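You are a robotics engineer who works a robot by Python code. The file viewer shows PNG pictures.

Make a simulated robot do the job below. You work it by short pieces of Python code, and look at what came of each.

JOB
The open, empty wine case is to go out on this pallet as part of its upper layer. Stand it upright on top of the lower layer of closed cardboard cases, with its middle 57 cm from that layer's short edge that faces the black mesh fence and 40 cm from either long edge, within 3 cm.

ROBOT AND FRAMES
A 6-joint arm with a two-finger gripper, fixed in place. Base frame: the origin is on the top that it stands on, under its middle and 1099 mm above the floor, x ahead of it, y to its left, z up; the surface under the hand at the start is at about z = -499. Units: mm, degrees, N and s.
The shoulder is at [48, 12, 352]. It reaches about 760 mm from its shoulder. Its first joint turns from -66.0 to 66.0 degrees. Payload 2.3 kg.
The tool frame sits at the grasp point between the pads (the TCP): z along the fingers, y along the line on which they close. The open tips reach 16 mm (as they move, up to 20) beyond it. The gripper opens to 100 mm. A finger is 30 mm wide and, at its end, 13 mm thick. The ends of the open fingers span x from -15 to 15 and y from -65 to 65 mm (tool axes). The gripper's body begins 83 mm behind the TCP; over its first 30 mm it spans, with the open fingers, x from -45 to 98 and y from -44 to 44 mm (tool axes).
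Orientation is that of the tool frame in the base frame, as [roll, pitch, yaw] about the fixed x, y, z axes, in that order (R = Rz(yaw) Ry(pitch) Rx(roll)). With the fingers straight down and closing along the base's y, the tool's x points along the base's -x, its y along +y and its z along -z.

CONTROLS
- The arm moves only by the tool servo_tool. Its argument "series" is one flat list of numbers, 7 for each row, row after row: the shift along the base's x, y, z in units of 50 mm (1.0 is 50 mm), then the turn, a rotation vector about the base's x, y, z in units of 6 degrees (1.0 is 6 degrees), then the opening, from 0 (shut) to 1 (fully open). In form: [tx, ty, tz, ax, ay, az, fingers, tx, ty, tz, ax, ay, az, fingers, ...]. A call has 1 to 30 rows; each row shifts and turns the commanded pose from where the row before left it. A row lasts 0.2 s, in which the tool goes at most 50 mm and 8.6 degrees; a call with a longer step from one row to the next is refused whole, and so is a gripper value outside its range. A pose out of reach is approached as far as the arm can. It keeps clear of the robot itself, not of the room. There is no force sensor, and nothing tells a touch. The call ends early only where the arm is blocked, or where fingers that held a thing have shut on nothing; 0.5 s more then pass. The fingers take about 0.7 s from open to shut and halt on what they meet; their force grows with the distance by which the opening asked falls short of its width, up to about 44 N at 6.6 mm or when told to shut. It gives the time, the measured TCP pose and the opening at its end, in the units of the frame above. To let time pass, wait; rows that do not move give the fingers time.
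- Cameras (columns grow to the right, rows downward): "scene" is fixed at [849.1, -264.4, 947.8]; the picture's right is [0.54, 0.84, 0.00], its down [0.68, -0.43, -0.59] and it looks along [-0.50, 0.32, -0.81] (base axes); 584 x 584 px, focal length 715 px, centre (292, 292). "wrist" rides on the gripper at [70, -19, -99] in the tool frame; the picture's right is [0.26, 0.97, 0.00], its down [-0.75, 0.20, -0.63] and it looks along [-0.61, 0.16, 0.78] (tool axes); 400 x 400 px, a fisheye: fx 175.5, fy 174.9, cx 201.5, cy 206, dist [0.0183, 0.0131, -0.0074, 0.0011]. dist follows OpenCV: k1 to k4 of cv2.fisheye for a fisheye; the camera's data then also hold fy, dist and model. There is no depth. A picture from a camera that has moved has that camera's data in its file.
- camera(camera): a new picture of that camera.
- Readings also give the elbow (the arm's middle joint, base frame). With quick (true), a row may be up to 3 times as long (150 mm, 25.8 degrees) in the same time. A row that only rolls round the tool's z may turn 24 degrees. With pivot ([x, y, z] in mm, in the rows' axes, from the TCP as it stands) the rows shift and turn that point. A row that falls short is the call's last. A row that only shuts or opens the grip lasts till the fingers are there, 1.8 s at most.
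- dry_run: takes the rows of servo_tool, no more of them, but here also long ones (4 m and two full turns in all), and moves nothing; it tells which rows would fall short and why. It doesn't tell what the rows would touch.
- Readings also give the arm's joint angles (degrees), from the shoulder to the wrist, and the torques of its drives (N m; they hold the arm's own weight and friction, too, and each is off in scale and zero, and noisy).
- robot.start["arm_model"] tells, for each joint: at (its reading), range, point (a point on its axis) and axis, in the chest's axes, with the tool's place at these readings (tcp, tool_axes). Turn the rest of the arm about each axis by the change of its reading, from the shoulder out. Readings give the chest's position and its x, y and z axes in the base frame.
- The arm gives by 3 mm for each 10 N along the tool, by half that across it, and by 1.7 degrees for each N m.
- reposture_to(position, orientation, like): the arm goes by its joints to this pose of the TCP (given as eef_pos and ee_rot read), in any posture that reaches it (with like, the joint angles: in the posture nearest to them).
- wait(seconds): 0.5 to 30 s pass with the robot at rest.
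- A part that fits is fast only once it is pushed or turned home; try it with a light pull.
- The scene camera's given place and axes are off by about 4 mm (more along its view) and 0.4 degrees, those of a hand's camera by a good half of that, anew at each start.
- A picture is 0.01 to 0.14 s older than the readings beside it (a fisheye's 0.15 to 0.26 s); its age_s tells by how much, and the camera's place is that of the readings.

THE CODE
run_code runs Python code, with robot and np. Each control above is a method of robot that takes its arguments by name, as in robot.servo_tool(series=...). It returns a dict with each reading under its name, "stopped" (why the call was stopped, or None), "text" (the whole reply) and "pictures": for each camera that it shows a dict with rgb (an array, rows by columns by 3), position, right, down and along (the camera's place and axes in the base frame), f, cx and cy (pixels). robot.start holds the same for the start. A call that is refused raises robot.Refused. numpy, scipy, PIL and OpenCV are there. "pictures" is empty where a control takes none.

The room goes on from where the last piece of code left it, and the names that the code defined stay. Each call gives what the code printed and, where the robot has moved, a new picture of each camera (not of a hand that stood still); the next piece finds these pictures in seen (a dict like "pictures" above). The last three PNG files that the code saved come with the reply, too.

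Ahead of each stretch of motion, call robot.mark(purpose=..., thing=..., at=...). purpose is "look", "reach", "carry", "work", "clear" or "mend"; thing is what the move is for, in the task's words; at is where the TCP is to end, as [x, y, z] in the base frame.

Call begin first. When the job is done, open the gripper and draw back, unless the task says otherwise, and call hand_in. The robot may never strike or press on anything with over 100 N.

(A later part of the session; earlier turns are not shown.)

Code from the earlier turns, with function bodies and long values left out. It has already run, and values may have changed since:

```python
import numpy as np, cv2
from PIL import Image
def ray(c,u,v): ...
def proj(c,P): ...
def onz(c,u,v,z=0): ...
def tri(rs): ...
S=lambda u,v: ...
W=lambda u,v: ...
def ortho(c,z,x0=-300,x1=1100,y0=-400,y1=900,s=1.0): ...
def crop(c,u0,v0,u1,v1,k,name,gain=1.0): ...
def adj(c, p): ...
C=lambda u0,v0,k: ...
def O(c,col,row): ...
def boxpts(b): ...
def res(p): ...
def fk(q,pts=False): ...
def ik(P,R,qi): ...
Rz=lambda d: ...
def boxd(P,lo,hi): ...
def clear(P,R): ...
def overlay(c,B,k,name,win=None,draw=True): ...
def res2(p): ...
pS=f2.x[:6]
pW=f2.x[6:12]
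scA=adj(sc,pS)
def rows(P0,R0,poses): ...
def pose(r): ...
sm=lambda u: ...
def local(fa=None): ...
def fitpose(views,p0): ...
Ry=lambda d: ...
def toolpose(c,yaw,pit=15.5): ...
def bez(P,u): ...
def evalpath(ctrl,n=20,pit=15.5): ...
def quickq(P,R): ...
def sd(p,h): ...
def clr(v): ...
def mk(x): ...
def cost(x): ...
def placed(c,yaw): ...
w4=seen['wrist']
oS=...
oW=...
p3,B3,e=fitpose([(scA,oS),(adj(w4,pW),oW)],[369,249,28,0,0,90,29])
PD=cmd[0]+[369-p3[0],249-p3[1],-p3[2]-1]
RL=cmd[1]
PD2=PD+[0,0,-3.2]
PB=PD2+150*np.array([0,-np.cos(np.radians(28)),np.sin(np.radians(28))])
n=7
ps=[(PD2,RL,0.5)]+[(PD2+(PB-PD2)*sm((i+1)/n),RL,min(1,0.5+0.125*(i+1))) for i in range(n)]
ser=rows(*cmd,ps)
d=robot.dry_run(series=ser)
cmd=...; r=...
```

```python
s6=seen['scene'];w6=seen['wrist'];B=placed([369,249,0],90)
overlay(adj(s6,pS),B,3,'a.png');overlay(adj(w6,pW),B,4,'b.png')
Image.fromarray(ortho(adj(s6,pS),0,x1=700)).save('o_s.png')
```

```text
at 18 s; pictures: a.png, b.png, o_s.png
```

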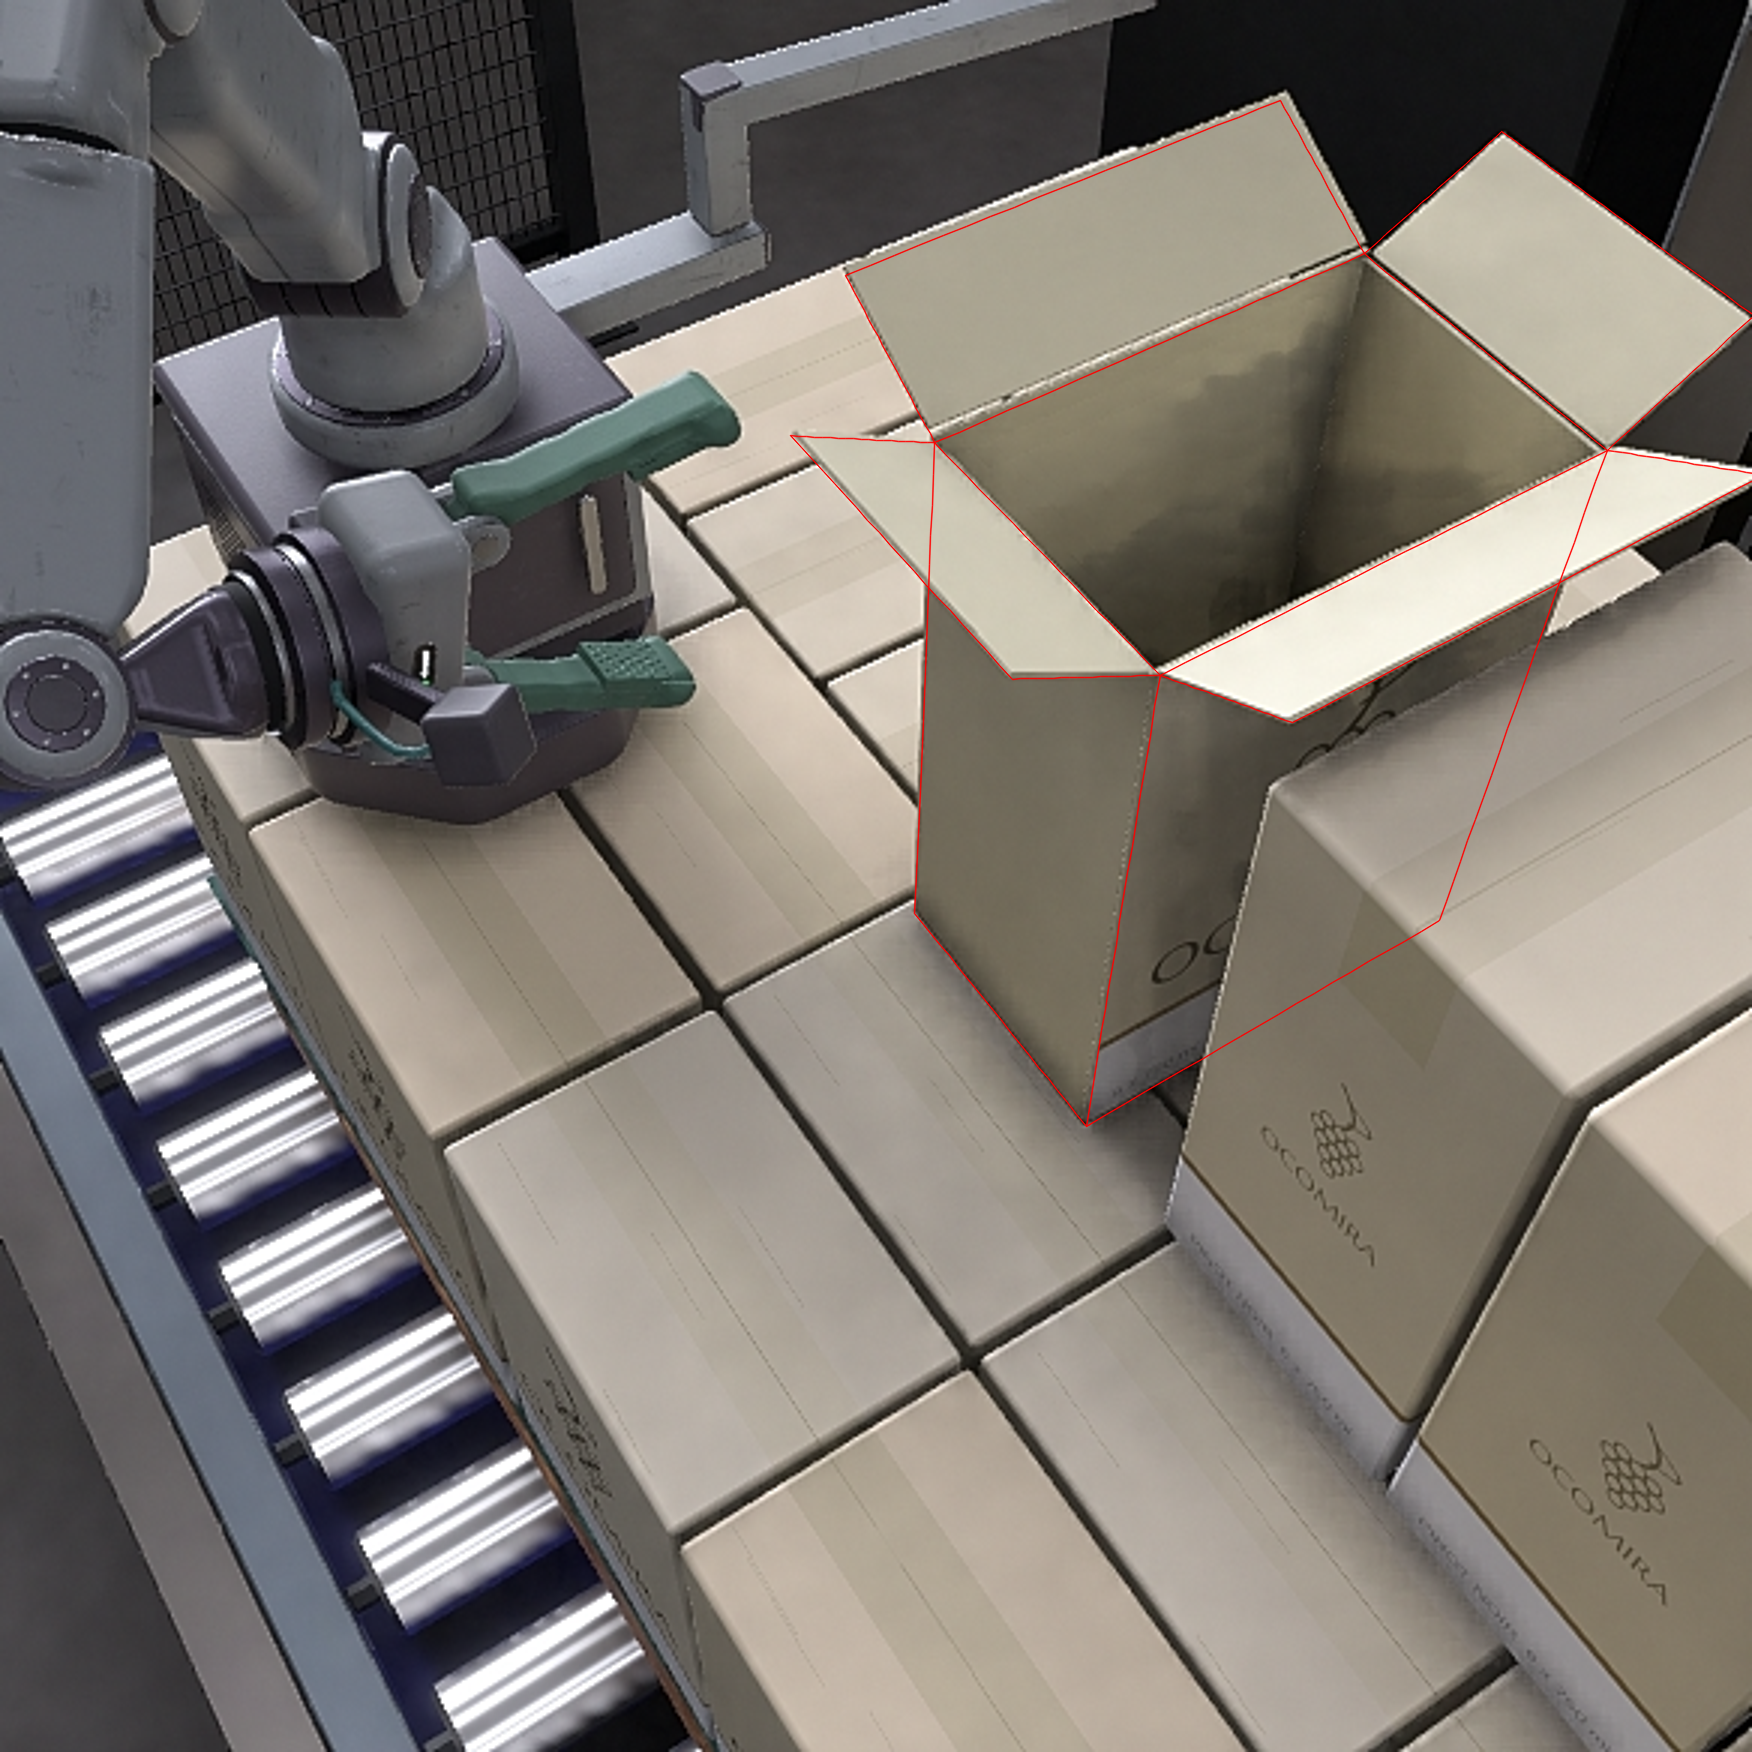

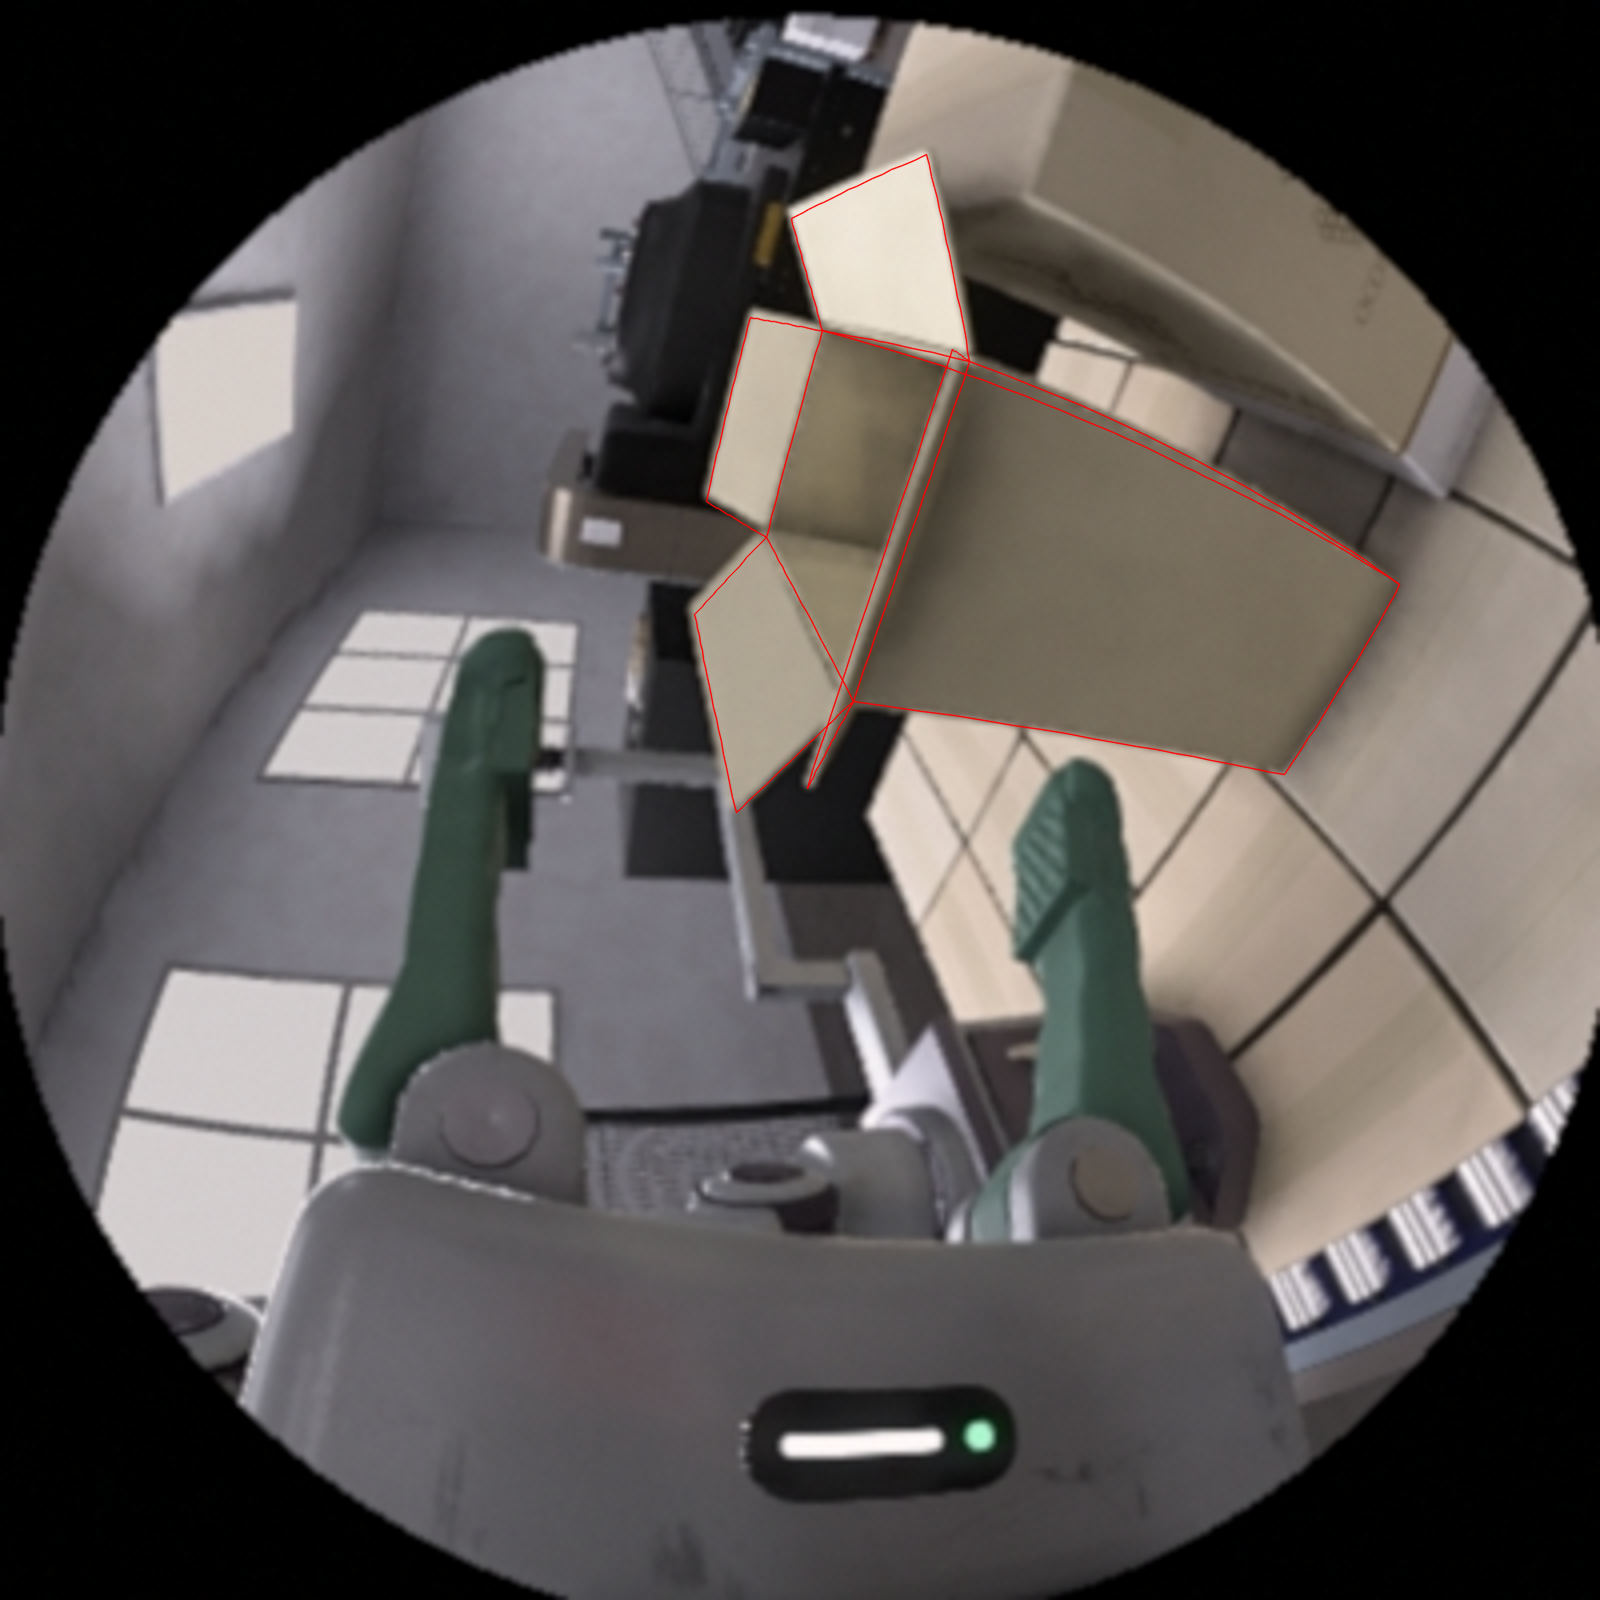

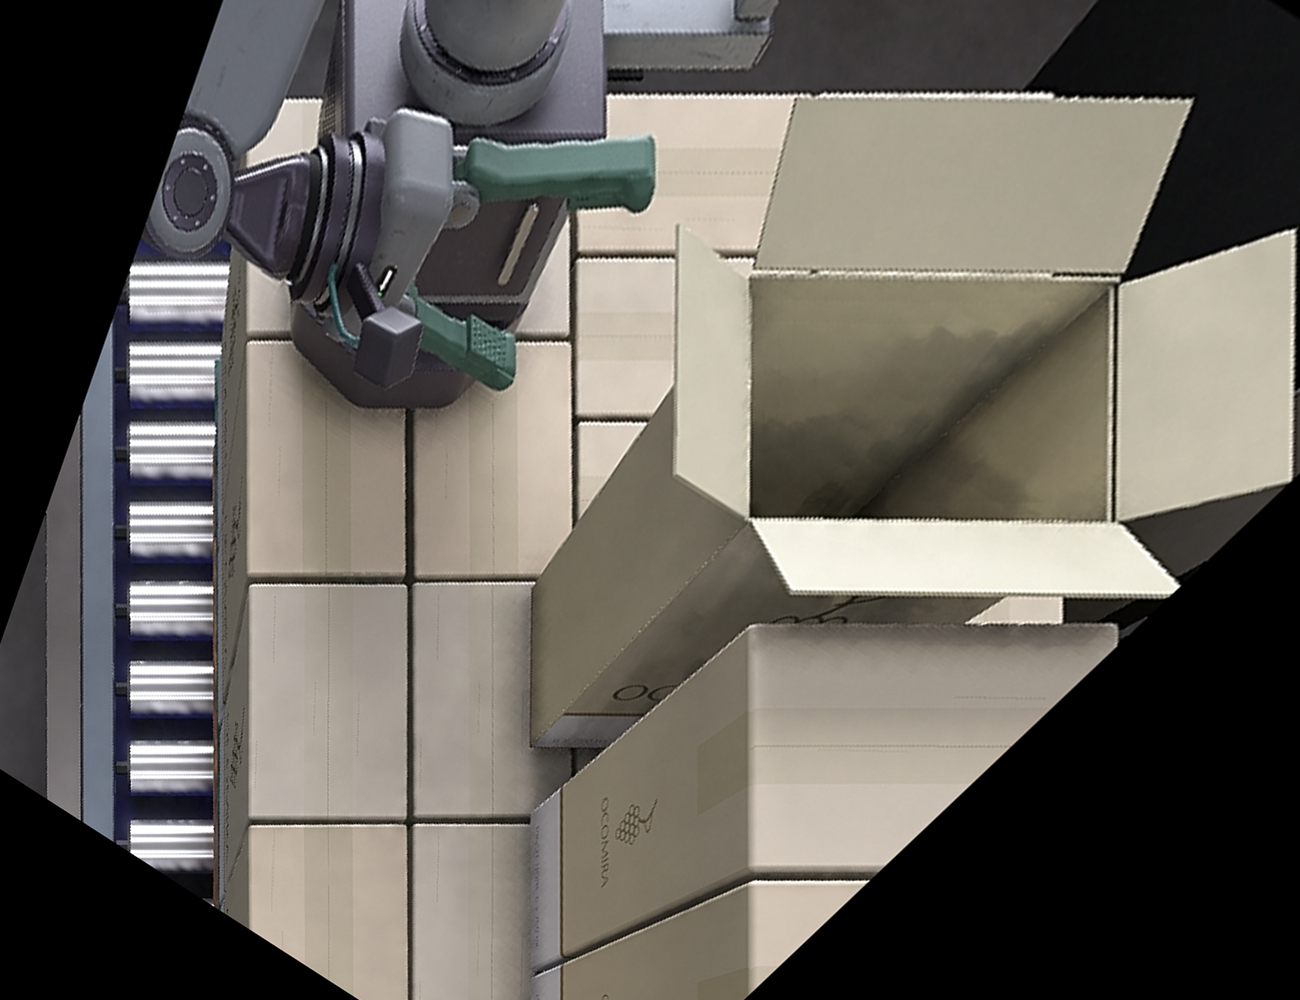

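Request:
hand_in()

```text
Handed in.
```

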